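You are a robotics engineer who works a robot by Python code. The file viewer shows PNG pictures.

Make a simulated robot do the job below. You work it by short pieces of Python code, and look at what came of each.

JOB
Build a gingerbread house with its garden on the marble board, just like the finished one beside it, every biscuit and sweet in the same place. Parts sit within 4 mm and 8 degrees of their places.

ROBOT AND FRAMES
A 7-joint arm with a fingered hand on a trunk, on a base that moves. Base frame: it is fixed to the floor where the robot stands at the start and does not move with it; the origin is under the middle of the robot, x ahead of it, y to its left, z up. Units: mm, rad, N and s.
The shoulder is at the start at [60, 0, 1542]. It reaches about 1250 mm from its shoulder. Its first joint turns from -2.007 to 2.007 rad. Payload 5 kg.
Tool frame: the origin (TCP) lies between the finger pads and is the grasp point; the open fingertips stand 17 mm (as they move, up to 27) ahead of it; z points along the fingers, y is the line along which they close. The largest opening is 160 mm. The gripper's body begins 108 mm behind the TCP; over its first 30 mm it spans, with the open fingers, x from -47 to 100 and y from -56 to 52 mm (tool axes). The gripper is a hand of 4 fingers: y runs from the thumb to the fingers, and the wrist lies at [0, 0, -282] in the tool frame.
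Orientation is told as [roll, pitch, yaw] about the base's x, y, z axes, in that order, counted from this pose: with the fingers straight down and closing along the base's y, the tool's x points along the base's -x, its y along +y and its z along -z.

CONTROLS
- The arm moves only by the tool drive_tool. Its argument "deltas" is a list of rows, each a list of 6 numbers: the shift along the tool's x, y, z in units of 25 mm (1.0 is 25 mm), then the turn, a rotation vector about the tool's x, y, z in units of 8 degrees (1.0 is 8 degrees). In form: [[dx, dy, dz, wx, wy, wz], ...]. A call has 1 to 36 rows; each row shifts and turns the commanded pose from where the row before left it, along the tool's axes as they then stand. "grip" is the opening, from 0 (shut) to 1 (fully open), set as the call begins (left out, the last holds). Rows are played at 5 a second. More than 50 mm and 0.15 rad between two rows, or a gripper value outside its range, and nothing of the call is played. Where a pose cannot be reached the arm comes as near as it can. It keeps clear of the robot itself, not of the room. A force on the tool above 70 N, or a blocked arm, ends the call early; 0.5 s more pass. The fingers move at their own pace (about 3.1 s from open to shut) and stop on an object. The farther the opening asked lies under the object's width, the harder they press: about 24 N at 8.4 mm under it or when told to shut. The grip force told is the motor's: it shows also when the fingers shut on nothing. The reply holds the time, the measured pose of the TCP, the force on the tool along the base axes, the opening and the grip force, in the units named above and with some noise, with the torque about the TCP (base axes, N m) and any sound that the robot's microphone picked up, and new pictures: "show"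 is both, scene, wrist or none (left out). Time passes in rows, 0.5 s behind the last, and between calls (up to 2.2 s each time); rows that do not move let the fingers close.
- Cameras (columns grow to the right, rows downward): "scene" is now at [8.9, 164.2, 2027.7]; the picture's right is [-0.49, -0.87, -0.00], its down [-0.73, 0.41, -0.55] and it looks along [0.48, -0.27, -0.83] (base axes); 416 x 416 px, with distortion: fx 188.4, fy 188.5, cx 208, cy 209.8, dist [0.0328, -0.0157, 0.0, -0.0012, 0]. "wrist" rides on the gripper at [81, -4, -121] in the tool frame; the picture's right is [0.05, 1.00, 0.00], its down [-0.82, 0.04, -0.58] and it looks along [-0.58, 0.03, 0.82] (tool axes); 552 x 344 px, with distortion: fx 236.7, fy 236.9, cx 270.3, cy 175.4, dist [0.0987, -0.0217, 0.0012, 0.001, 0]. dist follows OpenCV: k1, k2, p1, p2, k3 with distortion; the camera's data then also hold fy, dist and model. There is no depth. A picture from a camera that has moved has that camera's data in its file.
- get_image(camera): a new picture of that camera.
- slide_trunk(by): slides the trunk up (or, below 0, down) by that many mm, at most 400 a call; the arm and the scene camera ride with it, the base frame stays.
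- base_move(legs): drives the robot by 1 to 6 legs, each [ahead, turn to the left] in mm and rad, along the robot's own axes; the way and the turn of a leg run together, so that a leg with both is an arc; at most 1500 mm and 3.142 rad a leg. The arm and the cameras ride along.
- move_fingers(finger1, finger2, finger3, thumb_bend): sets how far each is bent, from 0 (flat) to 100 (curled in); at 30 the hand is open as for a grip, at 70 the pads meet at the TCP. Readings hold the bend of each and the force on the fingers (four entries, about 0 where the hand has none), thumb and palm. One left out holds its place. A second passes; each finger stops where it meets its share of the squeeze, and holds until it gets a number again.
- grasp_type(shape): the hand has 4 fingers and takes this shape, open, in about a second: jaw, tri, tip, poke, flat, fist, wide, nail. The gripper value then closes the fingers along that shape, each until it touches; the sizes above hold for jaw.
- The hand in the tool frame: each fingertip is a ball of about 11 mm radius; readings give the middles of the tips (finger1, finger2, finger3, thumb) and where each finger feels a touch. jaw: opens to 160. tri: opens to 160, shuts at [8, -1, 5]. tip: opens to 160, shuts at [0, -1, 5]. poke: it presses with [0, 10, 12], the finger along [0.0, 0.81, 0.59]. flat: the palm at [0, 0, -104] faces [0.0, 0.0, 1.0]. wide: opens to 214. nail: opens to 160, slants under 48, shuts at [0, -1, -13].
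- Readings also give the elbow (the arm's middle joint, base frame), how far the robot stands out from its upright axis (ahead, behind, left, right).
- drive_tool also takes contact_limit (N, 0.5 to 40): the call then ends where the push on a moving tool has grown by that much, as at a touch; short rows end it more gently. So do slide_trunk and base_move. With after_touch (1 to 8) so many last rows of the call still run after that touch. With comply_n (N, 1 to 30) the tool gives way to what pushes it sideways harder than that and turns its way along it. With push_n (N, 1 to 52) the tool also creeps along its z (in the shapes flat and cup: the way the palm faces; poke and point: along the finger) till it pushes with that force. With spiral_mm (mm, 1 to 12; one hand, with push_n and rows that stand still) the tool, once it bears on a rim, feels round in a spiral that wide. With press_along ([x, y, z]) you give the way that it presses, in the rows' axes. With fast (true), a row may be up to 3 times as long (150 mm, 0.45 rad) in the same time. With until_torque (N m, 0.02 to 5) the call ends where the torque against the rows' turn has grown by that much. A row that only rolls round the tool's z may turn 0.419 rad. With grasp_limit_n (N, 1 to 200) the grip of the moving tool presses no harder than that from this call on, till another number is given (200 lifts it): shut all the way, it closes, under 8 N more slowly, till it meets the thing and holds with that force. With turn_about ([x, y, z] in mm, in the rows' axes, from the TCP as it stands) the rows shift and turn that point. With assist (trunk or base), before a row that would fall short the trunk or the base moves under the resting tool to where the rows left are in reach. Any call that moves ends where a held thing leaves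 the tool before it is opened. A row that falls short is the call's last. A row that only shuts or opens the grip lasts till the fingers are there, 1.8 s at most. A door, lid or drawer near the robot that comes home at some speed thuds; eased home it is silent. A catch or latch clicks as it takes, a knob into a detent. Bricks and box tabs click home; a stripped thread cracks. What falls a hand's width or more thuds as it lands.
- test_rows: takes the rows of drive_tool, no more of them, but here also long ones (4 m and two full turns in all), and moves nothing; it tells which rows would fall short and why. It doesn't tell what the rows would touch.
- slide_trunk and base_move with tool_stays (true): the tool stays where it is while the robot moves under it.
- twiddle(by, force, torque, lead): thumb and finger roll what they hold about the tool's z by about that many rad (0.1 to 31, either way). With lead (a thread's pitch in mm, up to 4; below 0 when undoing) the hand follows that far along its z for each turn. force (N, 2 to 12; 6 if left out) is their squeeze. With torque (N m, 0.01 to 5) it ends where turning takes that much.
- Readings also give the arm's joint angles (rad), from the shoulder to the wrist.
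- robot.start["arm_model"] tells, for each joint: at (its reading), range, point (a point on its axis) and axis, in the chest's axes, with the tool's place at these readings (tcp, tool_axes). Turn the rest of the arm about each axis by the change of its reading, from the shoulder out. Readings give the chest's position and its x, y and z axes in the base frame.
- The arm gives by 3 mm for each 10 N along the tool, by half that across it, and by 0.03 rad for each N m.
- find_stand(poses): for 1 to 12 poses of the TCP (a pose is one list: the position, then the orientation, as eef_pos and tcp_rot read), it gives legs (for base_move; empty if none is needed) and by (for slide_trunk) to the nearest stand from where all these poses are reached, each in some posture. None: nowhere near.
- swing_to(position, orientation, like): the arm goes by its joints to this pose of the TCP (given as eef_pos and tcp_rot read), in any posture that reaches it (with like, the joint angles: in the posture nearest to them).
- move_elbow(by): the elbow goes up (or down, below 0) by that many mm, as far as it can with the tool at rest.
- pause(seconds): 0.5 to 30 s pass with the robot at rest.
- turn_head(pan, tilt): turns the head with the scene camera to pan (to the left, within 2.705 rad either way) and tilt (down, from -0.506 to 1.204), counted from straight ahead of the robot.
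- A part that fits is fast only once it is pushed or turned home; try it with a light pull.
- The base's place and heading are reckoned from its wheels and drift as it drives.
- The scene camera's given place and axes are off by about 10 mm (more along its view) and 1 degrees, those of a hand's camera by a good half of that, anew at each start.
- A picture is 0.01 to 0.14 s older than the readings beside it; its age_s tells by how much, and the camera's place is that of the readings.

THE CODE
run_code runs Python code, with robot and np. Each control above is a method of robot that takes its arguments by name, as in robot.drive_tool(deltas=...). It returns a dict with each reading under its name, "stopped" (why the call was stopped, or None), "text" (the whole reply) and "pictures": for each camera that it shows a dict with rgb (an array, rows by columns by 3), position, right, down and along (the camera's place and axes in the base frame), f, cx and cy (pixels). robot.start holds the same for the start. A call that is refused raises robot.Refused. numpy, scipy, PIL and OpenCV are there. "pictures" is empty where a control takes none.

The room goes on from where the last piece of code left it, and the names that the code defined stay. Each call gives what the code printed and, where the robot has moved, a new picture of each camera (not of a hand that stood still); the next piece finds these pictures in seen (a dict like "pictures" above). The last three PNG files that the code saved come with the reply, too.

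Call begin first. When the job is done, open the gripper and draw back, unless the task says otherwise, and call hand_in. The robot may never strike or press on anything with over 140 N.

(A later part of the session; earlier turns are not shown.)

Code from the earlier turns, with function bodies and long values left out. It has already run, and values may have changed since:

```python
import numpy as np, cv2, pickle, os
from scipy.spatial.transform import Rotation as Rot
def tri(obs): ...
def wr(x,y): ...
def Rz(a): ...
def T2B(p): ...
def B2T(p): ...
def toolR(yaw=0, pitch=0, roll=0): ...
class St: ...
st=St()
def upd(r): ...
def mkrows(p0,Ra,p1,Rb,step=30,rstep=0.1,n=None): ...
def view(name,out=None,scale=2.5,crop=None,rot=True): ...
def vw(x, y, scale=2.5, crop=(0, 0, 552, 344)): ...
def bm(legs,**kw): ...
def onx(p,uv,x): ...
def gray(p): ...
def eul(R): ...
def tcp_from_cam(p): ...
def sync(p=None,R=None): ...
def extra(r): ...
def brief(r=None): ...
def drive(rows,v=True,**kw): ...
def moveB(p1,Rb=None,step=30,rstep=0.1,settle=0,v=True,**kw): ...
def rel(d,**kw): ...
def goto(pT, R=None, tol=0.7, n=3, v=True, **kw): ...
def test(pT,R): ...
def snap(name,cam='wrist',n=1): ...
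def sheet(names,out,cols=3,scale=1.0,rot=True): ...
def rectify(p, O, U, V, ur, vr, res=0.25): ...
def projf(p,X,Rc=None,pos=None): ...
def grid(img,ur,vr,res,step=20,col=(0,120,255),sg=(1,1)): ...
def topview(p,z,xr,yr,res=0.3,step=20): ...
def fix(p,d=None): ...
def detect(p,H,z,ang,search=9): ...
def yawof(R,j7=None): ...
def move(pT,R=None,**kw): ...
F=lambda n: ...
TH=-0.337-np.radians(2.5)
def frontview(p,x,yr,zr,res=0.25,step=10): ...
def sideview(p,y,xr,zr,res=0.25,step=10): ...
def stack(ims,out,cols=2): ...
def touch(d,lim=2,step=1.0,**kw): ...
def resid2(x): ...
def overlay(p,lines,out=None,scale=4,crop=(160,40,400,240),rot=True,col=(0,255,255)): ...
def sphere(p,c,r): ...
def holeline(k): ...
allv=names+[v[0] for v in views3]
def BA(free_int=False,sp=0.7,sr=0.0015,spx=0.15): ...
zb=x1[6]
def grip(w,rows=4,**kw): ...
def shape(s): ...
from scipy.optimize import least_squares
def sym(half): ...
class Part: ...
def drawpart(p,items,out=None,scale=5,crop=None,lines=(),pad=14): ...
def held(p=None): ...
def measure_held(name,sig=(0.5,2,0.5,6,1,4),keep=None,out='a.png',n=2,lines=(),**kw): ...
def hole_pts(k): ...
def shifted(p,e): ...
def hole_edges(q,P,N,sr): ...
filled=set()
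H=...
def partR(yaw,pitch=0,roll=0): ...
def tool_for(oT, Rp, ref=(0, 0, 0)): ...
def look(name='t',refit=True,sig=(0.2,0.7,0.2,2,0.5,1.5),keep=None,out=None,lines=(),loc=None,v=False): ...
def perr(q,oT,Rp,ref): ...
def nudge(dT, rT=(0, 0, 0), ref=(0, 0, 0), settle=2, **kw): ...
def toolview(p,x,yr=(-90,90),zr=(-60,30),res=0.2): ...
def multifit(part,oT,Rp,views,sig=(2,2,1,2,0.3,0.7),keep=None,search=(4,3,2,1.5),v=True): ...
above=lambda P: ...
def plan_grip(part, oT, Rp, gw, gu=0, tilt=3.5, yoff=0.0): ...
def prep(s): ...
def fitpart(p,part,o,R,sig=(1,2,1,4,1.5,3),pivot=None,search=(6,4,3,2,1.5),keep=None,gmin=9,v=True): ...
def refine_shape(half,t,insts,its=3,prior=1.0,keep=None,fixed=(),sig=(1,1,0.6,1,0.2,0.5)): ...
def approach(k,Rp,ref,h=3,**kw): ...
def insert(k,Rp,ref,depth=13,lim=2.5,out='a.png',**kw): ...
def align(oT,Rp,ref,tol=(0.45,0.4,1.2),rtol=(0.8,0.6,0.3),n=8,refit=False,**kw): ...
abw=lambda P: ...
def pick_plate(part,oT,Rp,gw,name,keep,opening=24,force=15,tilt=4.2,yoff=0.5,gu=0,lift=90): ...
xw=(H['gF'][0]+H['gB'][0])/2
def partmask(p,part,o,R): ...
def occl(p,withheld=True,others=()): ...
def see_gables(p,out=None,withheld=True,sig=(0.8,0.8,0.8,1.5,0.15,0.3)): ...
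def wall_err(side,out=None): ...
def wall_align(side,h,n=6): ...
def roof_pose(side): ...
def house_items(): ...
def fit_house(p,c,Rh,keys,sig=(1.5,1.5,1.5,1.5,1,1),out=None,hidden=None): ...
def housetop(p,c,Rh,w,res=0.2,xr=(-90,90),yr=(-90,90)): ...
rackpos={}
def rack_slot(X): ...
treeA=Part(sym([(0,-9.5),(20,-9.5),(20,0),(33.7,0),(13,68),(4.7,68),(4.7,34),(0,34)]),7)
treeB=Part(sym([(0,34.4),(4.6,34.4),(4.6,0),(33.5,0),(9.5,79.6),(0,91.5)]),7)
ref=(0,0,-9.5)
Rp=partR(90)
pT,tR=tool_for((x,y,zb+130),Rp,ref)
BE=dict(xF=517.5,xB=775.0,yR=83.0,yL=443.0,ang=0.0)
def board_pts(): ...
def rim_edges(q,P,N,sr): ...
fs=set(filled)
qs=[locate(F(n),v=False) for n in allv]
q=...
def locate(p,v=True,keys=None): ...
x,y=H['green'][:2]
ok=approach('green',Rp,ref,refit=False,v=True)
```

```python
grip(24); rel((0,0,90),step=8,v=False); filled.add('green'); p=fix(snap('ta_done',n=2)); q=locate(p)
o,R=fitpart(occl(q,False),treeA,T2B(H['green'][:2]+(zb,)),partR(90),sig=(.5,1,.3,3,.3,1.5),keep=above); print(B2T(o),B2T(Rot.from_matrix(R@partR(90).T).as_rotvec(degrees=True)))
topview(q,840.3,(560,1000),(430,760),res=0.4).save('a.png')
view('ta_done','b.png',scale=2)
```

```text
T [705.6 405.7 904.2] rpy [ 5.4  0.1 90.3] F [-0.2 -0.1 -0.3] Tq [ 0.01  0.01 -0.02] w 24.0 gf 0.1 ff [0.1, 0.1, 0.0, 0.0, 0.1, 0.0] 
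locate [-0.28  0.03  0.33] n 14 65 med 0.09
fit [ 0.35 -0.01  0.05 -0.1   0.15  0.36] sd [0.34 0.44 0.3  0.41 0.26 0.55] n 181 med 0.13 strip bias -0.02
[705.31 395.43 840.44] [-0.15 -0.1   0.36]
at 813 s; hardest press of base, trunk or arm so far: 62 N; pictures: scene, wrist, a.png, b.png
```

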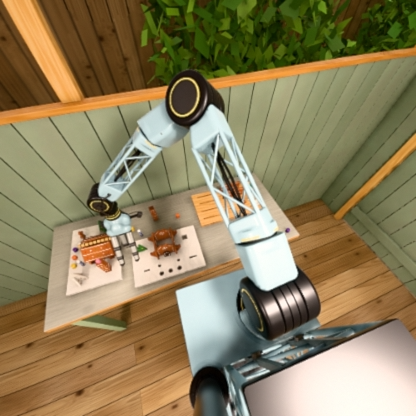

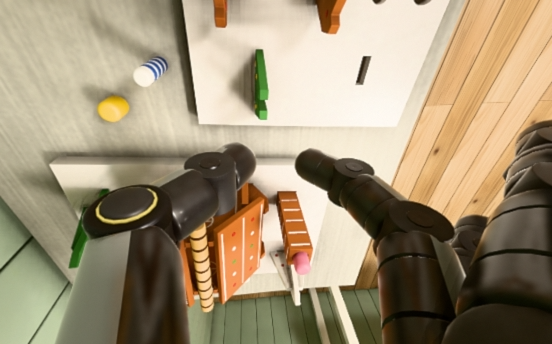

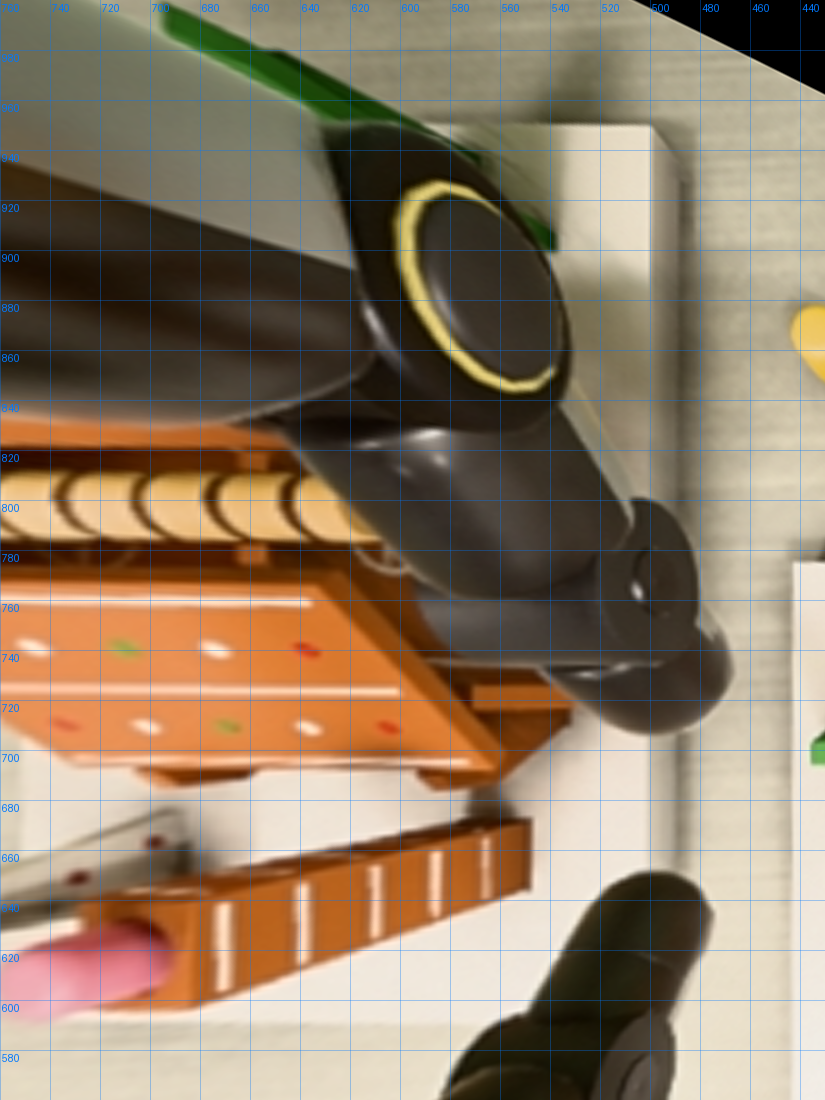

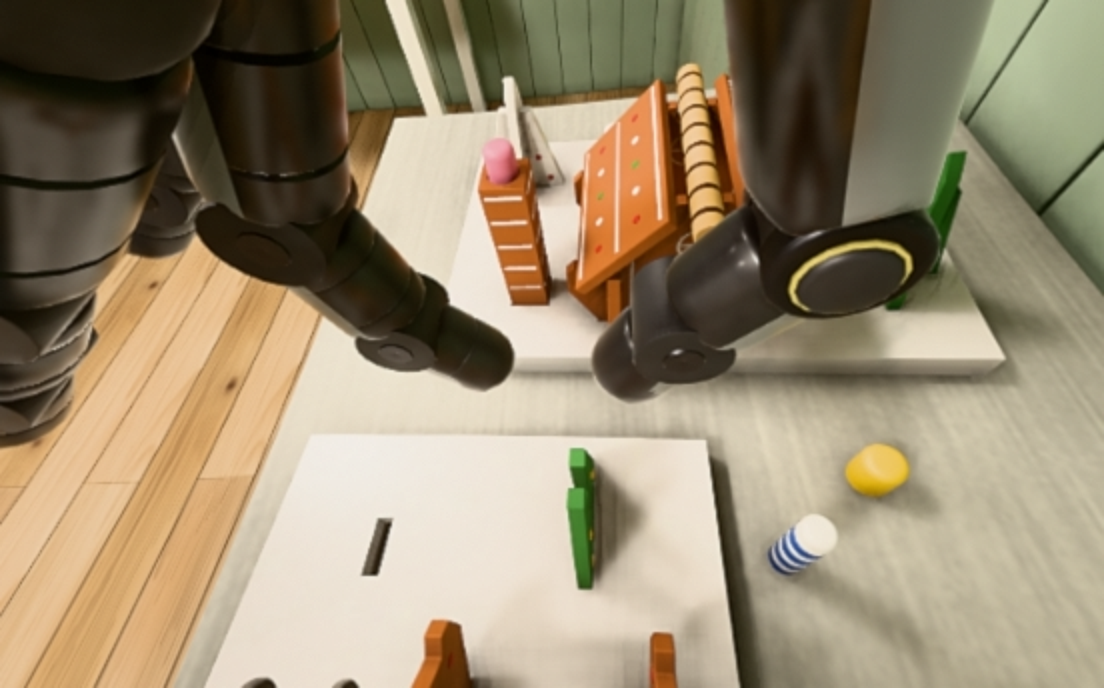

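```python
move((760,100,1050),toolR(90),v=False)
r=grip(0); print(r['fingertips'],r['bend'])
r=upd(robot.move_fingers(finger2=63,thumb_bend=63)); print(r['fingertips'],r['bend'],r['grip_width'])
r=drive([[0]*6]*3); print(r['fingertips'],r['bend'])
r=grip(24); print(r['fingertips'],r['bend'],r['shape'])
move((900,-300,1030),toolR(90),v=False)
pick_plate(treeB,rackpos['gB'][:3],partR(89.7),81,'tb',abw,opening=22,force=12,tilt=6.0,lift=0)
view('tb1','b.png',scale=2)
```

```text
T [ 756.7   99.1 1051.4] rpy [ 0.3  0.3 89.7] F [-0.   0.2  0.3] Tq [ 0.02 -0.01 -0.02] w 0.0 gf 12.7 ff [0.0, 0.0, 0.0, 0.0, 0.0, 0.1] 
[[29.4, 94.6, 3.3], [0.3, 8.7, 5.9], [-30.4, 94.4, 4.4], [-0.1, -8.4, 5.0]] [27.0, 71.0, 27.0, 70.0]
[[29.4, 94.6, 3.3], [0.7, 21.6, 6.2], [-30.3, 94.2, 4.4], [0.2, -26.2, 3.5]] [27.0, 65.0, 27.0, 64.0] 109.5
T [ 756.7   99.1 1051.4] rpy [ 0.3  0.3 89.7] F [-0.   0.2  0.1] Tq [-0.01 -0.    0.02] w 110.1 gf 0.1 ff [0.0, 0.0, 0.0, 0.1, 0.0, 0.1] 
[[29.4, 94.6, 3.3], [-0.2, 23.3, 5.7], [-30.3, 94.2, 4.4], [0.1, -26.8, 4.4]] [27.0, 63.0, 27.0, 63.0]
T [ 756.7   99.1 1051.4] rpy [ 0.3  0.3 89.7] F [ 0.5  0.  -0.2] Tq [-0.   -0.02  0.  ] w 22.9 gf 0.0 ff [0.1, 0.1, 0.0, 0.0, 0.0, 0.0] 
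[[30.0, 125.4, -14.5], [0.1, 22.1, 5.5], [-30.0, 124.3, -14.8], [0.1, -25.2, 3.0]] [1.0, 64.0, 2.0, 64.0] tip
T [ 904.5 -340.   998.4] rpy [ 6.1  0.2 89.2] F [-0.2 -0.1  0.4] Tq [-0.03  0.01 -0.01] w 22.4 gf 0.1 ff [0.0, 0.0, 0.1, 0.1, 0.1, 0.0] 
T [ 910.6 -337.5  916.1] rpy [ 6.2 -0.1 89.7] F [ 0.1 -0.2  0.6] Tq [ 0.02 -0.01  0.02] w 22.4 gf 0.1 ff [0.0, 0.0, 0.1, 0.0, 0.1, 0.1] 
fit [-0.18  1.23  0.15 -0.37  0.   -0.07] sd [0.54 0.34 0.67 0.27 0.1  0.36] n 157 med 0.23 strip bias 0.17
before [ 0.35 -7.29 85.38] plan [ 0.   -7.97 85.56]
T [ 910.7 -337.5  915.7] rpy [ 6.2 -0.1 89.7] F [-0.  -0.4  0. ] Tq [ 0.01  0.   -0.02] w 3.5 gf 11.9 ff [0.0, 10.7, 0.0, 0.1, 10.7, 0.0] ['touch: [-, [-0.4, 4.3, 5.0], -, [0.1, -4.5, 4.9]]']
fit [ 0.03  0.48  0.05 -0.56  0.01 -1.03] sd [0.39 0.29 0.4  0.53 0.3  1.48] n 117 med 0.26 strip bias 0.18
in hand: origin [ 0.34 -8.26 85.3 ] rot [ 6.56 -0.04  1.03]
at 840 s; hardest press of base, trunk or arm so far: 62 N; pictures: scene, wrist, a.png, b.png
```

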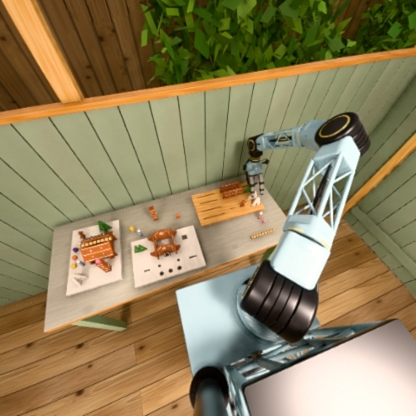

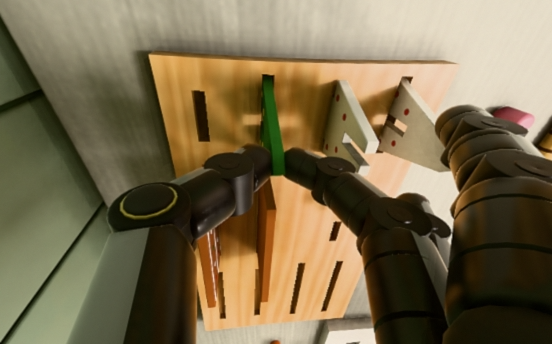

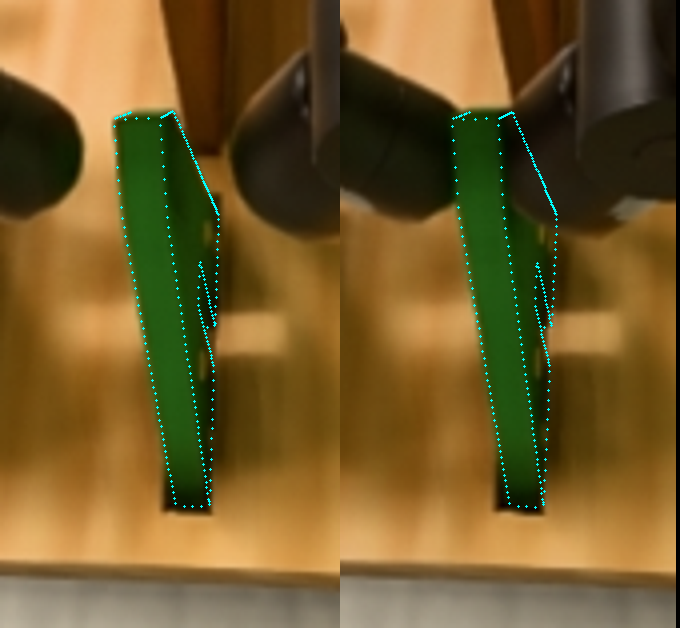

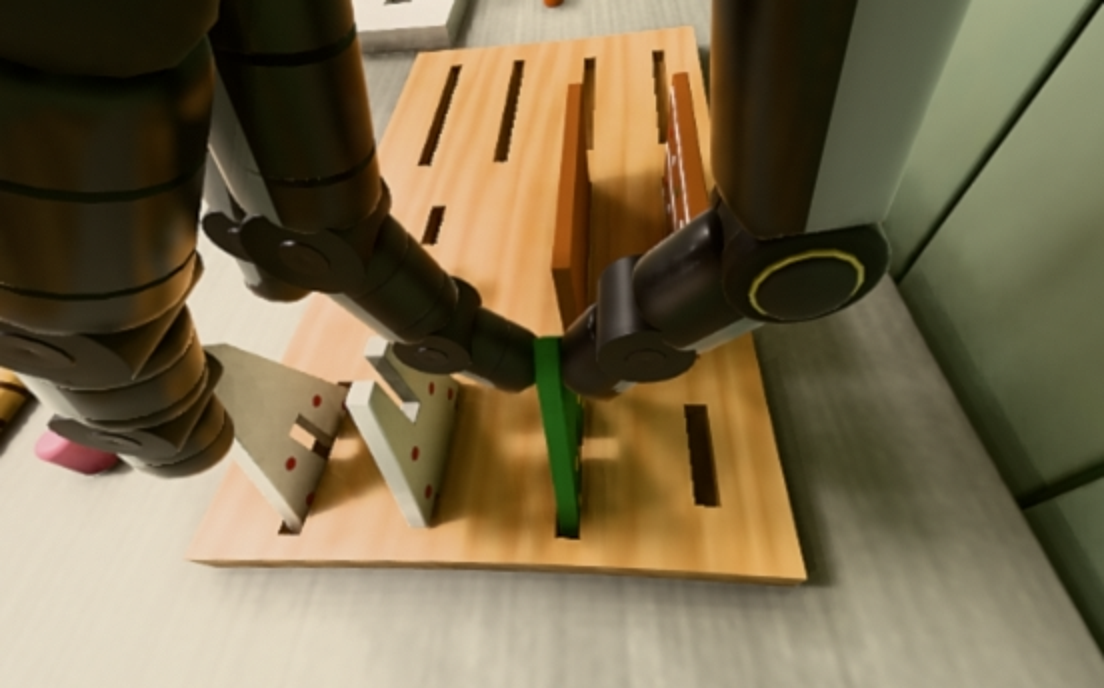

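```python
rel((0,0,6),step=2,v=False); rel((0,0,10),step=3,v=False); rel((0,0,130),step=15,v=False)
move((670,-100,1050),None,settle=2,v=False)
p=measure_held('tb2',sig=(0.3,1,0.3,3,0.4,2),search=(4,3,2,2,1.5),out='b.png')
def tree_err(k,yaw,out=None):
    q=look(refit=False)
    o,R=fitpart(occl(q),treeA,T2B(H[k][:2]+(zb,)),partR(90),sig=(.7,.7,.5,1.5,.3,1),keep=above,search=(4,3,2,1.5),v=False)
    c=B2T(o+R@[0,0,45]); ra=B2T(Rot.from_matrix(R@partR(90).T).as_rotvec(degrees=True))
    e,er=perr(q,(c[0],c[1],zb),partR(yaw+ra[2]*.5),(0,0,0)); o2,R2=held(q); e[:2]=(c-B2T(o2+R2@[0,0,20]))[:2]
    print('  A',c,ra,int(st.dbg[2].sum()),'err',e,er)
    if out: drawpart(q,[(treeA,o,R),(st.part,o2,R2)],out)
    return e,er
def tree_align(k,yaw,h,n=6):
    for i in range(n):
        e,er=tree_err(k,yaw); e[2]+=h
        if abs(e[0])<0.45 and abs(e[1])<0.45 and abs(e[2])<2 and abs(er[2])<0.7 and np.abs(er[:2]).max()<0.7: return True
        nudge(e*np.where(np.abs(e)>1.5,0.85,0.55),er*(np.abs(er)>0.25)*0.9,(0,0,20),step=3)
    return False
x,y=H['green'][:2]; Rp=partR(0)
pT,tR=tool_for((x,y,zb+135),Rp)
move((680,0,1062),toolR(30),v=False); print(test(pT,tR)); move(pT,tR,v=False); goto(pT-[0,0,58],tR); print(st.r['joint angles'])
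if tree_align('green',0,76):
    r=touch((0,0,-36),lim=2.5,step=3)
    e,er=tree_err('green',0,'a.png')
```

```text
fit [-0.04  0.09  0.02  0.17  0.2   0.43] sd [0.27 0.18 0.3  0.17 0.28 0.4 ] n 169 med 0.16 strip bias -0.02
in hand: origin [ 0.66 -7.92 85.31] rot [6.38 0.18 0.61]
every row is in reach
fingertips at the last pose, as now bent (base frame): [[809.0, 201.0, 1070.0], [807.0, 114.0, 1060.0], [865.0, 180.0, 1071.0], [798.0, 90.0, 1059.0]]
T [ 705.3  392.9 1002.9] rpy [6.4 0.  0.7] F [ 0.2 -0.1 -0.1] Tq [ 0.06 -0.03  0.02] w 3.3 gf 12.3 ff [0.0, 10.8, 0.0, 0.0, 10.8, 0.0] ['touch: [-, [0.2, 3.8, 4.6], -, [-0.4, -4.7, 4.9]]']
[-0.274, 0.77, 0.499, 1.998, 2.531, -0.44, 2.742]
  A [706.13 395.05 885.49] [-0.03  0.46  0.3 ] 137 err [  1.51  -0.11 -77.03] [-0.09 -0.22  0.02]
  A [706.31 395.03 885.52] [-0.02  0.57  0.31] 141 err [  0.02  -0.51 -75.87] [-0.1  -0.16  0.08]
  A [706.29 395.03 885.51] [-0.01  0.57  0.3 ] 141 err [ -0.06  -0.68 -75.67] [-0.1  -0.16  0.07]
  A [706.29 395.07 885.51] [-0.03  0.57  0.34] 142 err [ -0.08  -0.68 -75.64] [-0.1  -0.16  0.1 ]
  A [706.22 395.19 885.52] [-0.04  0.52  0.25] 144 err [ -1.03  -0.67 -76.85] [-0.06 -0.17 -0.  ]
  A [706.29 395.03 885.5 ] [-0.02  0.64  0.3 ] 141 err [  0.12  -0.1  -76.38] [-0.1  -0.21  0.02]
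T [706.3 392.6 965.7] rpy [ 6.4 -0.   0.6] F [ 0.2 -0.5 -1.1] Tq [-0.03  0.03  0.  ] w 3.3 gf 12.0 ff [0.0, 10.8, 0.0, 0.1, 10.9, 0.0] ['touch: [-, [-0.2, 3.9, 4.1], -, [-0.3, -3.8, 5.1]]']
  A [706.25 395.1  885.56] [-0.02  0.49  0.35] 130 err [  0.57  -0.08 -39.87] [-0.08 -0.2   0.19]
at 863 s; hardest press of base, trunk or arm so far: 62 N; pictures: scene, wrist, b.png, a.png
```

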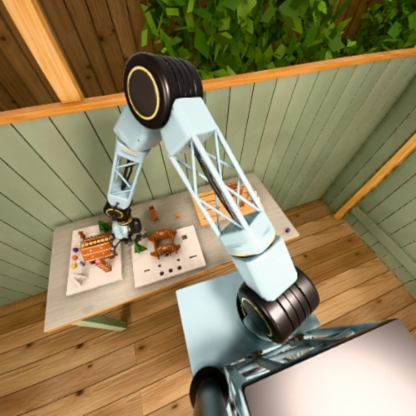

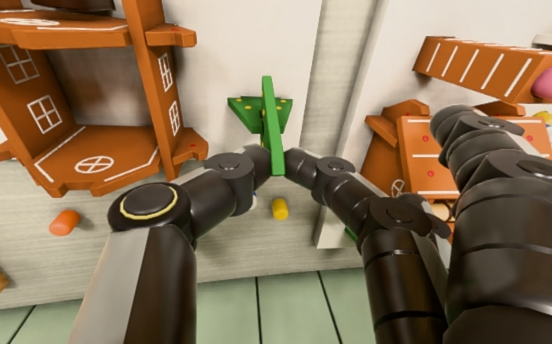

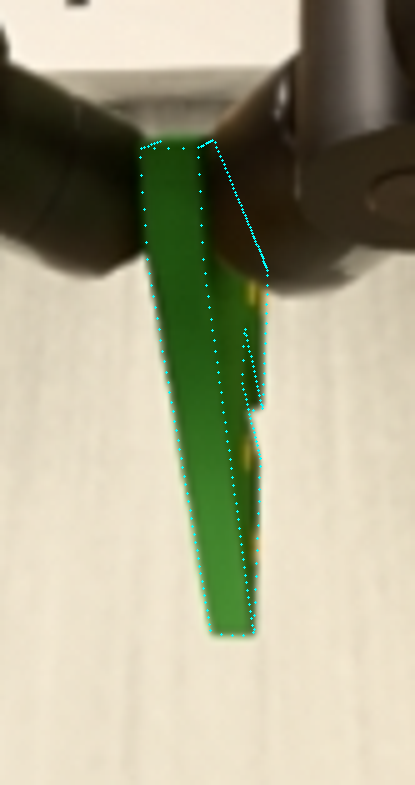

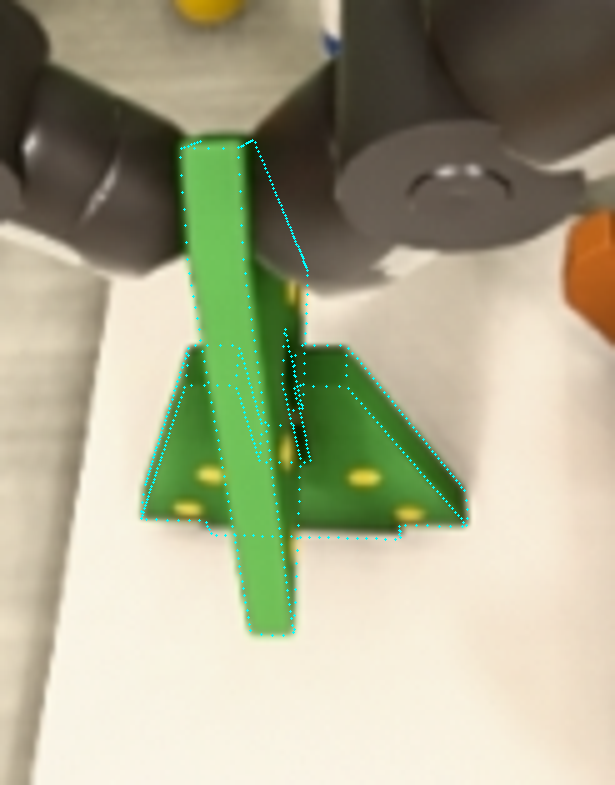

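```python
r=touch((0,0,-14),lim=2,step=1); e,er=tree_err('green',0)
if not r['stopped']:
    r=touch((0,0,-28),lim=2.5,step=1.2); e,er=tree_err('green',0,'a.png')
```

```text
T [706.4 394.  951. ] rpy [6.5 0.  0.6] F [-0.9  0.1  0. ] Tq [0.01 0.04 0.01] w 3.3 gf 11.8 ff [0.0, 10.8, 0.1, 0.0, 10.8, 0.1] ['touch: [-, [-0.5, 4.5, 5.1], -, [0.6, -4.7, 4.6]]']
  A [706.33 395.79 885.66] [-0.11  0.54  0.41] 139 err [  0.5   -0.05 -25.03] [-0.08 -0.22  0.17]
T [707.8 394.1 927.6] rpy [6.5 0.  0.8] F [-0.1  0.4  0.5] Tq [-0.03 -0.02  0.  ] w 3.3 gf 11.7 ff [0.0, 11.2, 0.0, 0.0, 12.7, 0.0] ['touch: [-, [-0.5, 4.0, 5.4], -, [-0.2, -5.3, 6.6]]', "stopped in row 23: the force on the tool changed by as much as was asked; the commanded pose now lies on the row's line, as far along as the tool got"]
  A [707.68 396.09 885.94] [-0.13  1.73  0.54] 105 err [ 0.62 -0.07 -1.59] [-0.1  -0.24  0.09]
at 871 s; hardest press of base, trunk or arm so far: 62 N; pictures: scene, wrist, a.png
```

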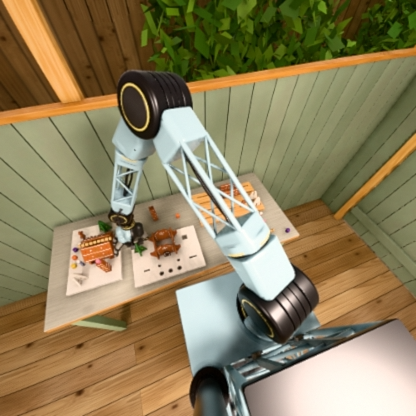

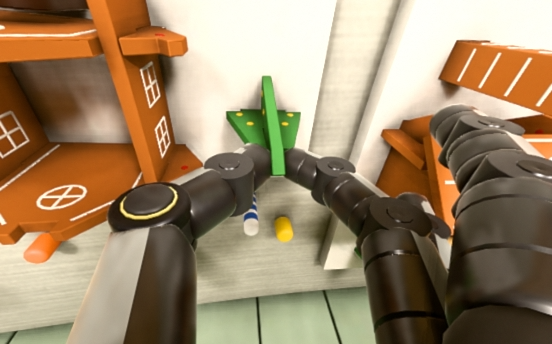

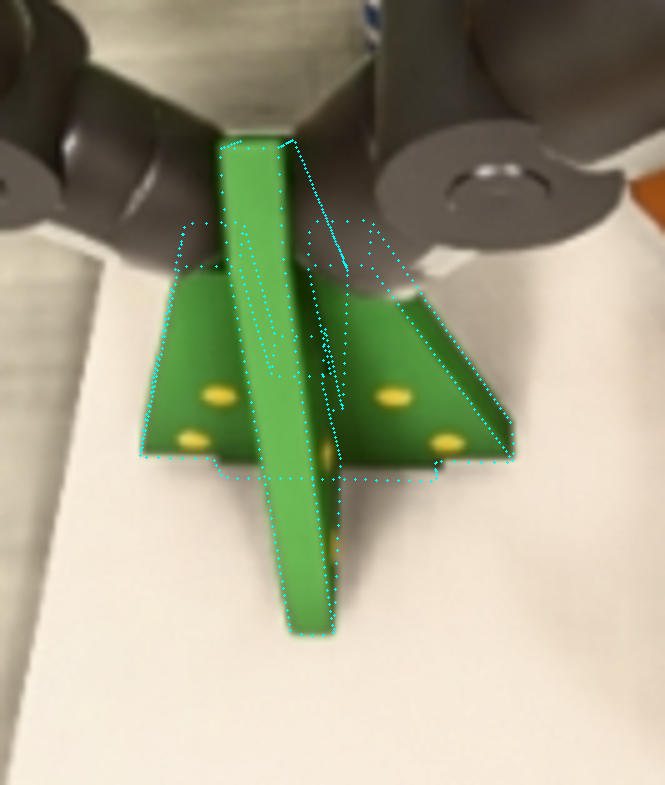

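```python
nudge((-1.6,-0.5,0.6),v=True); e,er=tree_err('green',0); o,R=held(st.q); print(B2T(o))
def release2(b=64):
    r=upd(robot.move_fingers(finger2=b,thumb_bend=b)); r=drive([[0]*6]*3); print(r['fingertips']); return r
release2(64)
rel((0,0,25),step=5); rel((0,0,50),step=10,settle=2)
p=fix(snap('tb_done',n=2)); q=locate(p)
o,R=fitpart(occl(q,False),treeB,T2B(H['green'][:2]+(zb,)),partR(0),sig=(1,1,1,3,1,3),keep=above); print(B2T(o),B2T(Rot.from_matrix(R@partR(0).T).as_rotvec(degrees=True)))
drawpart(q,[(treeB,o,R),(treeA,T2B(H['green'][:2]+(zb,)),partR(90))],'a.png',scale=7)
```

```text
T [705.8 393.4 929.1] rpy [6.5 0.1 0.8] F [-0.1  0.2 -0.2] Tq [ 0.01 -0.01 -0.02] w 3.3 gf 12.1 ff [0.1, 10.9, 0.0, 0.0, 10.9, 0.0] ['touch: [-, [0.0, 4.1, 5.7], -, [-0.2, -3.8, 5.2]]']
  A [707.52 396.01 885.9 ] [-0.12  1.62  0.51] 101 err [ 2.16  0.71 -3.19] [-0.12 -0.28  0.09]
[705.26 395.34 843.58]
T [705.9 393.7 929. ] rpy [6.5 0.1 0.8] F [-0.1 -0.3  0. ] Tq [-0.02 -0.01  0.06] w 108.1 gf 0.1 ff [0.1, 0.0, 0.0, 0.0, 0.1, 0.0] 
[[29.5, 94.2, 4.5], [0.2, 22.5, 5.5], [-29.9, 94.8, 4.5], [-0.3, -25.4, 4.3]]
T [704.2 393.4 953.9] rpy [ 6.6 -0.   0.7] F [-0.4 -0.1  0.5] Tq [-0.02  0.    0.01] w 108.0 gf 0.1 ff [0.0, 0.1, 0.0, 0.1, 0.0, 0.0] 
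T [ 704.5  393.6 1003.2] rpy [ 6.5 -0.   0.8] F [-0.3  0.3  0.2] Tq [ 0.01  0.   -0.04] w 108.0 gf 0.1 ff [0.0, 0.0, 0.0, 0.0, 0.0, 0.0] 
locate [0.01 0.7  0.16] n 2 35 med 0.08
fit [ 0.05  1.02  0.29  1.14  0.6  -0.84] sd [0.85 0.63 0.97 0.44 0.59 1.08] n 182 med 0.29 strip bias 0.24
[705.35 396.1  840.69] [ 1.14  0.6  -0.84]
at 876 s; hardest press of base, trunk or arm so far: 62 N; pictures: scene, wrist, a.png
```

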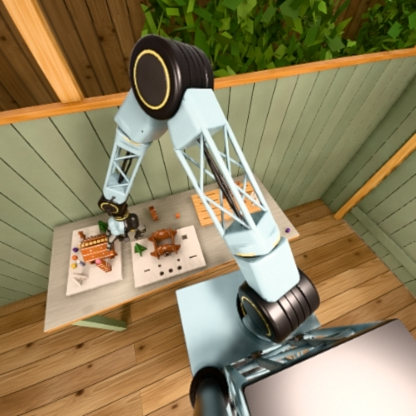

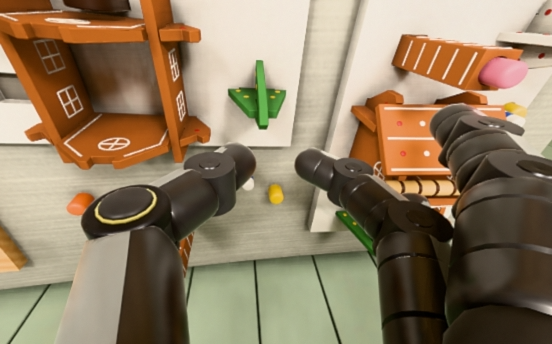

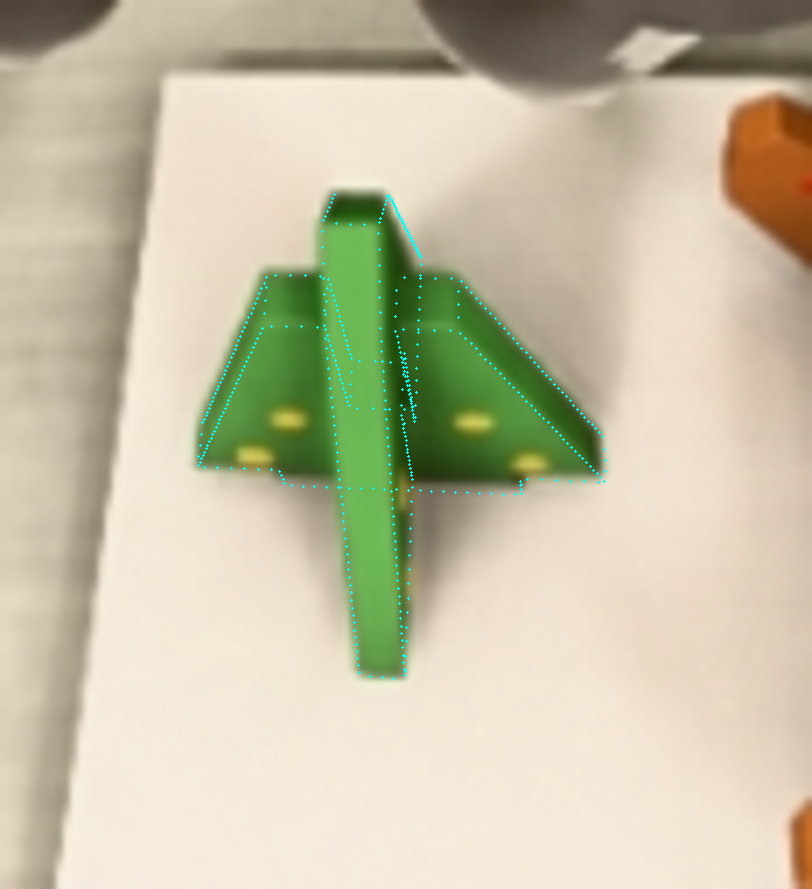

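```python
roof=Part(sym([(0,0),(66.9,0),(66.9,71),(0,71)]),7)
for k,X in(('rF',910.3),('rB',965.7)):
    r_=multifit(roof,(X,-223.7,830.3),partR(89.7),['t0','t1','t2','t3','t4','t5','w1','w3'],keep=abw,sig=(2,2,1.5,1.5,0.2,0.5),v=False); rackpos[k]=np.median(r_,0); print(k,rackpos[k],r_.std(0))
def plan_any(part,oT,Rp,tR,gp,tip=(0,0,5.)):
    st.part=part; st.hR=tR.T@Rp; st.ho=np.array(tip,float)-st.hR@np.array(gp,float)
    return tool_for(oT,Rp)
move((720,150,1050),toolR(20),v=False); move((850,-200,1020),toolR(0,0),v=False); shape('tip'); grip(152)
oR=rackpos['rF'][:3]; Rr_=partR(89.7)
pT,tR=plan_any(roof,oR,Rr_,toolR(-0.3,-20),(0,0,42)); print(pT,eul(tR))
goto(pT+[0,0,70],tR,v=False); r=touch((0,0,-68),lim=3,step=4)
if not r['stopped']: goto(pT,tR)
p=fix(snap('ra0',n=2)); o,R=fitpart(occl(p,False),roof,T2B(oR),Rr_,sig=(1,1,.7,1,0.2,0.5),keep=abw,search=(3,2,1.5)); drawpart(p,[(roof,o,R)],'a.png',scale=4)
print('pinch point in tool',(o+R@[0,0,42]-p['tcp'])@p['tR'],st.r['fingertips'])
```

```text
rF [ 910.28 -223.07  830.57   -0.01   -0.28    0.08] [0.46 0.63 0.45 0.02 0.33 0.13]
rB [ 965.61 -223.52  830.51   -0.     -0.03   -0.06] [0.59 0.67 0.94 0.01 0.44 0.15]
T [ 845.5 -200.3 1017.1] rpy [ 0.1  0.1 -0.1] F [-0.4  0.1  0.1] Tq [-0.   -0.02 -0.02] w 151.6 gf 0.1 ff [0.0, 0.0, 0.0, 0.0, 0.0, 0.1] 
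[ 908.57 -223.06  877.27] [ -0.  -20.   -0.3]
T [ 906.8 -222.4  879.7] rpy [  0.2 -19.9  -0.2] F [-0.7  0.4 -0.2] Tq [-0.    0.01 -0.01] w 151.6 gf 0.1 ff [0.0, 0.0, 0.0, 0.1, 0.0, 0.1] 
T [ 908.6 -222.   878.5] rpy [  0.  -20.3  -0.2] F [-0.  -0.1 -0.3] Tq [-0.02  0.    0.  ] w 151.6 gf 0.1 ff [0.0, 0.0, 0.1, 0.0, 0.1, 0.1] 
fit [ 0.51  0.83  1.67  0.09 -0.01  0.  ] sd [0.14 0.37 0.14 0.39 0.14 0.3 ] n 187 med 0.16 strip bias 0.09
pinch point in tool [ 0.6  -0.56  4.33] [[29.8, 125.0, -15.5], [0.3, 85.9, 6.5], [-29.8, 124.9, -14.7], [0.2, -88.8, 3.4]]
at 896 s; hardest press of base, trunk or arm so far: 62 N; pictures: scene, wrist, a.png
```

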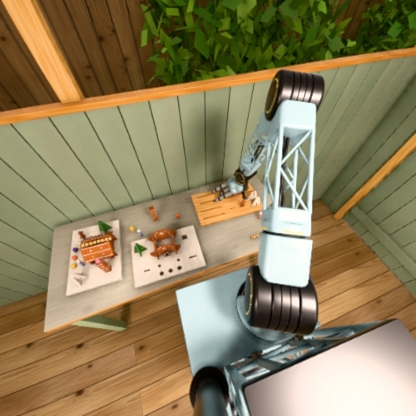

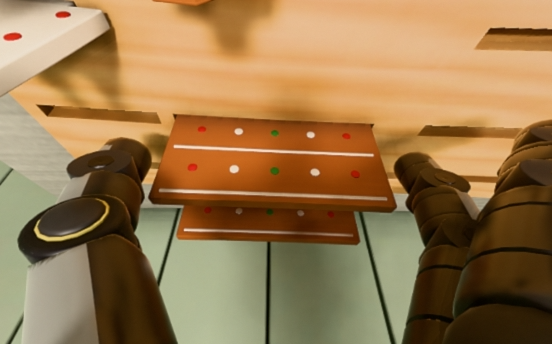

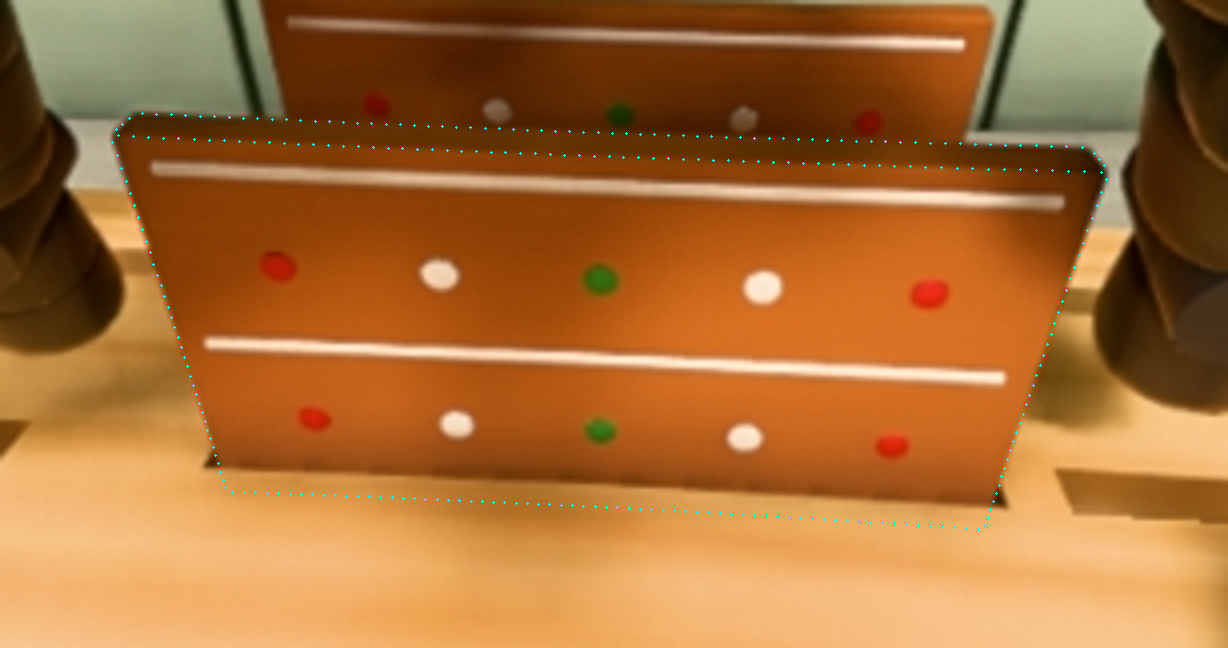

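```python
st.ho=(o-p['tcp'])@p['tR']; st.hR=p['tR'].T@R
r=grip(0,grasp_limit_n=15); print(r['fingertips'])
p=measure_held('ra1',sig=(2,1,1,2,1,1),keep=abw,search=(5,4,3,2,1.5),out='a.png')
print('pinch point in tool',st.ho+st.hR@[0,0,42], B2T(Rot.from_matrix(held(p)[1]@Rr_.T).as_rotvec(degrees=True)))
```

```text
T [ 908.9 -221.7  878.6] rpy [  0.1 -20.4  -0.2] F [0.1 0.2 0.2] Tq [ 0.01 -0.02 -0.02] w 134.3 gf 14.8 ff [0.1, 12.9, 0.0, 0.1, 12.9, 0.0] ['touch: [-, [0.1, 66.1, 8.1], -, [0.2, -67.6, 3.8]]']
[[29.9, 93.8, 4.0], [-0.1, 73.7, 7.5], [-29.7, 95.1, 4.5], [0.5, -78.3, 5.1]]
fit [ 0.07  0.24  0.37  0.92  0.28 -0.05] sd [0.42 0.24 0.22 0.6  0.33 0.64] n 183 med 0.17 strip bias 0.09
in hand: origin [15.97 -0.72 43.  ] rot [-16.48  17.01 -88.73]
pinch point in tool [ 0.68 -0.49  3.89] [-0.23  0.99 -0.05]
at 900 s; hardest press of base, trunk or arm so far: 62 N; pictures: scene, wrist, a.png
```

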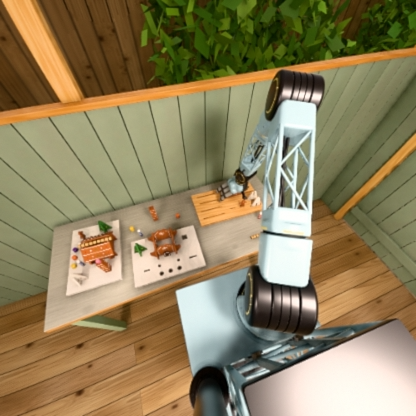

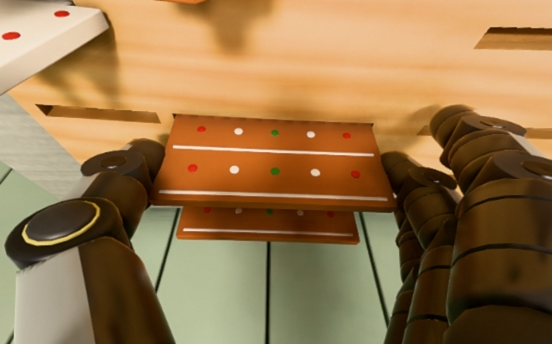

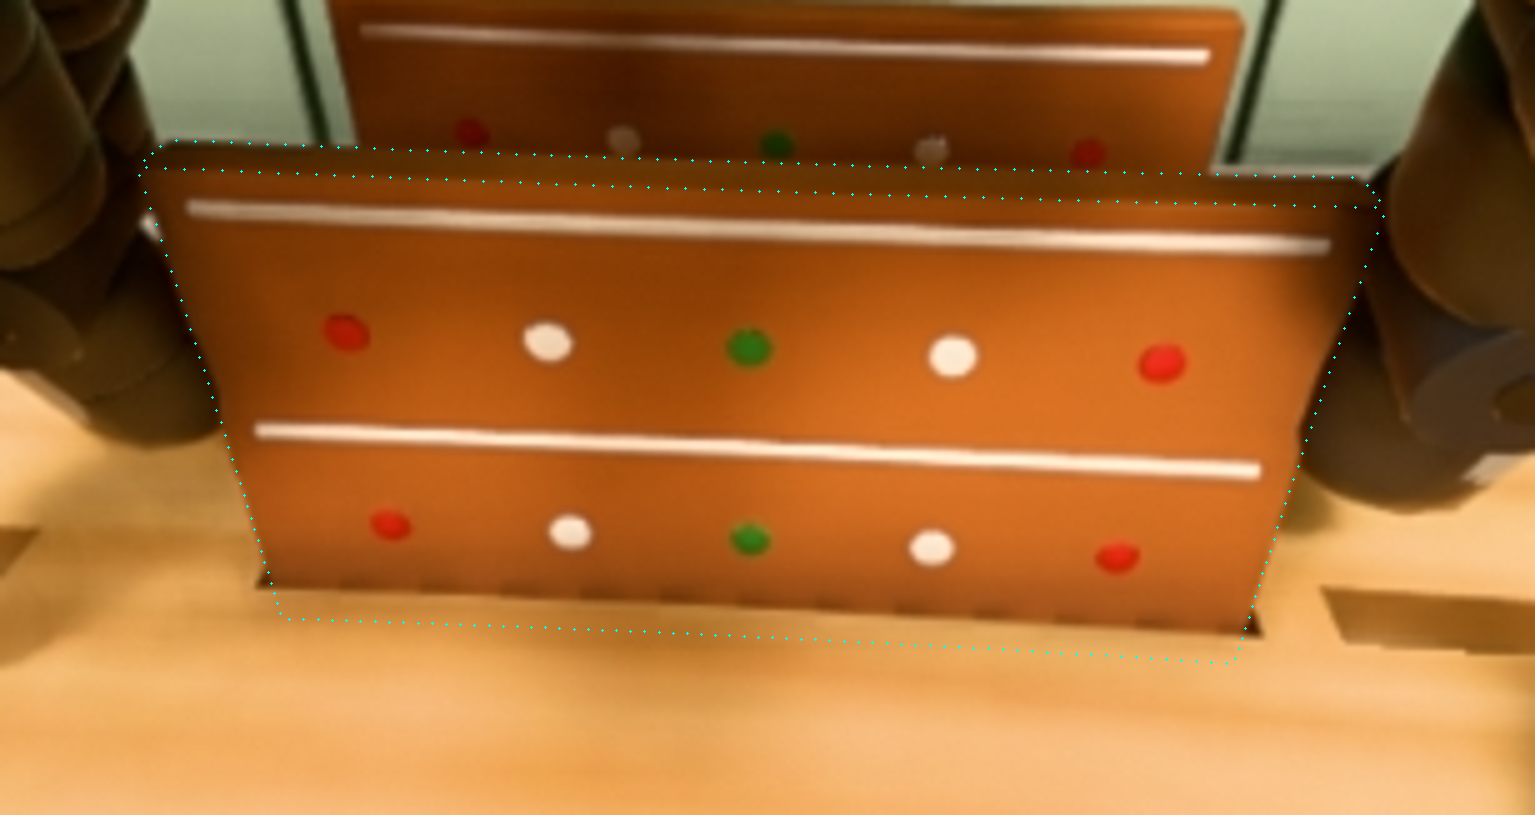

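```python
rel((0,0,6),step=2); rel((0,0,10),step=3,v=False); rel((0,0,130),step=15,v=False)
move((700,-100,1040),toolR(0,0),v=False,step=20,rstep=0.07); move((680,-60,1040),toolR(135,0),v=False,rstep=0.08); move((680,-30,1020),toolR(270,25),settle=2,rstep=0.08)
p=measure_held('ra2',sig=(1,1,1,3,1,1),search=(5,4,3,2,1.5),out='a.png')
print('pinch point in tool',st.ho+st.hR@[0,0,42],st.r['joint angles'])
hc=np.array([xw,263.0,zb])
def roof_target(side,dn=0,dw=0):
    o,R=roof_pose(side); return hc+o+R@[0,dn,dw],Rz(TH)@R
oT,Rp=roof_target(1,8,4); pT,tR=tool_for(oT,Rp); print(pT,eul(tR)); print(test(pT,tR))
```

```text
T [ 909.9 -221.2  882.7] rpy [  0.1 -20.4  -0.2] F [ 0.6  1.3 -0.7] Tq [0.04 0.01 0.01] w 134.3 gf 14.8 ff [0.1, 12.9, 0.0, 0.0, 12.9, 0.0] ['touch: [-, [-0.5, 65.9, 6.9], -, [0.0, -68.2, 4.2]]']
T [ 679.2  -30.  1019.4] rpy [  0.2  24.7 -90.1] F [ 0.4  0.2 -0.8] Tq [0.01 0.03 0.  ] w 134.3 gf 14.7 ff [0.0, 12.8, 0.0, 0.0, 12.9, 0.0] ['touch: [-, [0.1, 65.9, 7.1], -, [0.3, -68.5, 5.1]]']
fit [-0.06 -0.25  0.13 -0.86  0.08 -0.01] sd [0.22 0.23 0.16 0.19 0.19 0.28] n 263 med 0.15 strip bias -0.11
in hand: origin [15.12 -0.84 43.21] rot [-15.74  16.4  -88.83]
pinch point in tool [ 0.42 -0.55  3.87] [1.319, 1.26, 1.267, 2.321, 1.944, -0.813, -2.396]
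[695.47 302.81 935.31] [  0.45  24.51 -89.95]
every row is in reach
fingertips at the last pose, as now bent (base frame): [[856.0, 15.0, 944.0], [828.0, -2.0, 929.0], [837.0, -37.0, 919.0], [687.0, 54.0, 930.0]]
at 920 s; hardest press of base, trunk or arm so far: 62 N; pictures: scene, wrist, a.png
```

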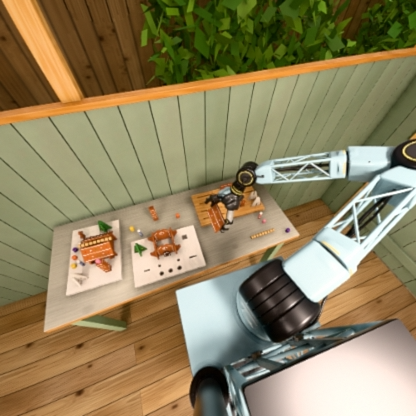

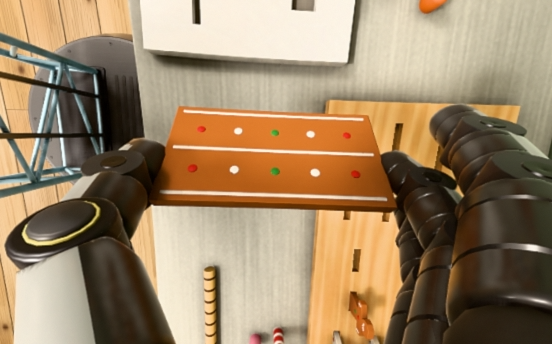

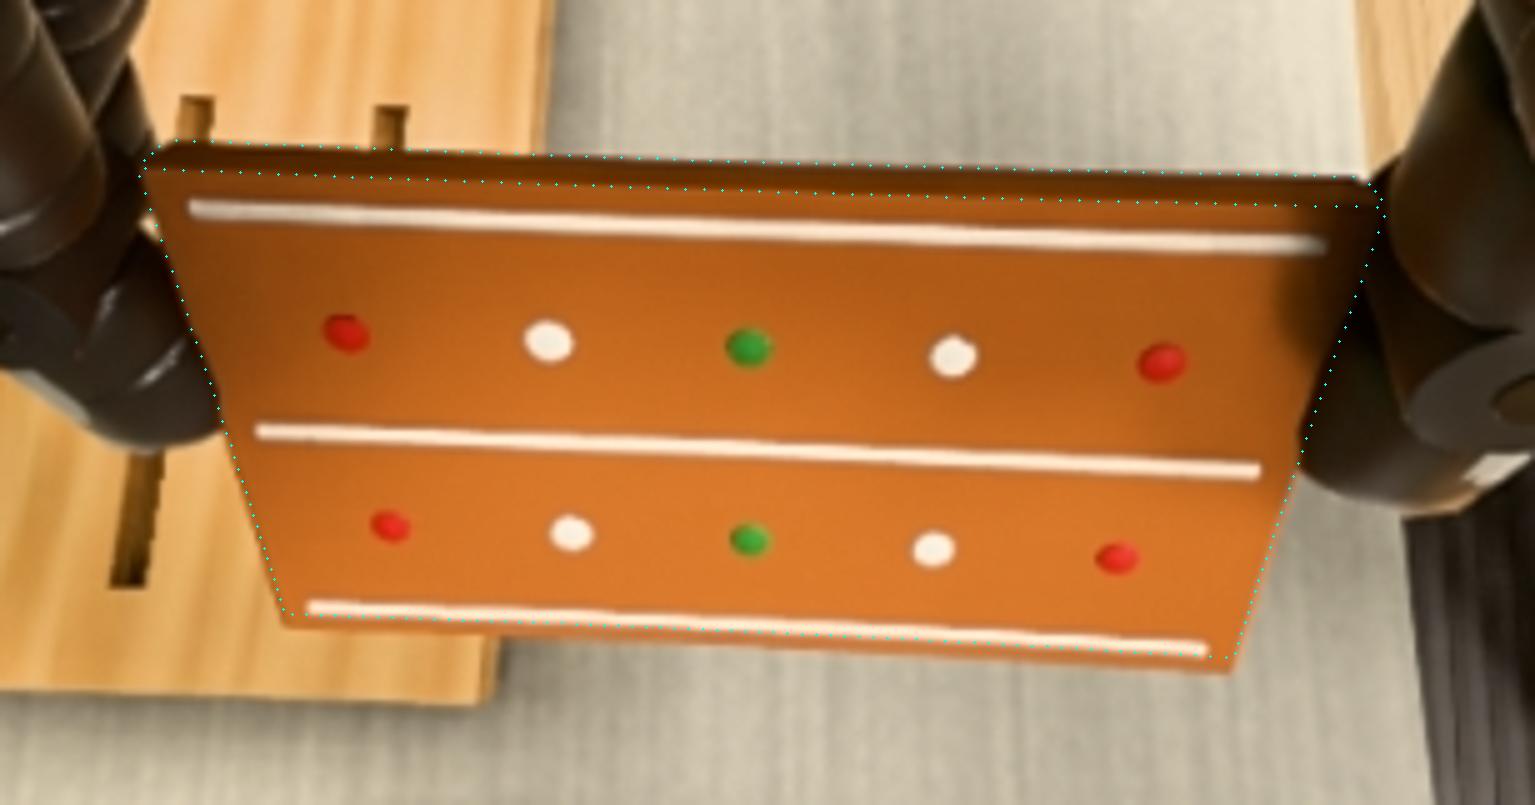

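```python
o,R=held(p)
grid(rectify(p,B2T(o+R@[0,3.5,0]),B2T(-R[:,0]),B2T(R[:,2]),(-75,75),(-10,80),0.12),(-75,75),(-10,80),0.12,5).save('b.png')
for Wd in(72,73,74,75):
    rf=Part(sym([(0,0),(66.9,0),(66.9,Wd),(0,Wd)]),7)
    o2,R2=fitpart(p,rf,o+R@[0,0,71-Wd],R,sig=(1,1,1,2,1,1),pivot=(0,0,44),search=(2,1.5,1.5)); P_,off,ok,strip,w=st.dbg
    print(Wd,'bottom off',np.median(off[ok&(P_[:,2]==0)]),'top',np.median(off[ok&(P_[:,2]==Wd)]),'sides',np.median(np.abs(off[ok&(np.abs(P_[:,0])>66)])))
```

```text
fit [-0.17 -0.18  0.1  -0.85  0.07 -0.08] sd [0.25 0.25 0.17 0.19 0.21 0.28] n 262 med 0.2 strip bias -0.22
72 bottom off -0.028041555546224117 top -0.21784786880016327 sides 0.45145076885819435
fit [ 0.23  0.13 -0.22  1.2   0.02 -0.05] sd [0.23 0.19 0.14 0.19 0.17 0.27] n 269 med 0.13 strip bias -0.0
73 bottom off 0.006735513685271144 top -0.007311901543289423 sides 0.18249867856502533
fit [ 0.09  0.08 -0.05  0.37  0.02 -0.05] sd [0.23 0.21 0.15 0.19 0.19 0.3 ] n 269 med 0.14 strip bias -0.08
74 bottom off -0.06721494719386101 top -0.07776594161987305 sides 0.4242461882531643
fit [-0.02 -0.07  0.08 -0.46  0.1  -0.17] sd [0.24 0.23 0.17 0.2  0.2  0.3 ] n 268 med 0.19 strip bias -0.18
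75 bottom off -0.056350138038396835 top -0.17943036556243896 sides 0.44876648113131523
at 920 s; hardest press of base, trunk or arm so far: 62 N; pictures: b.png
```

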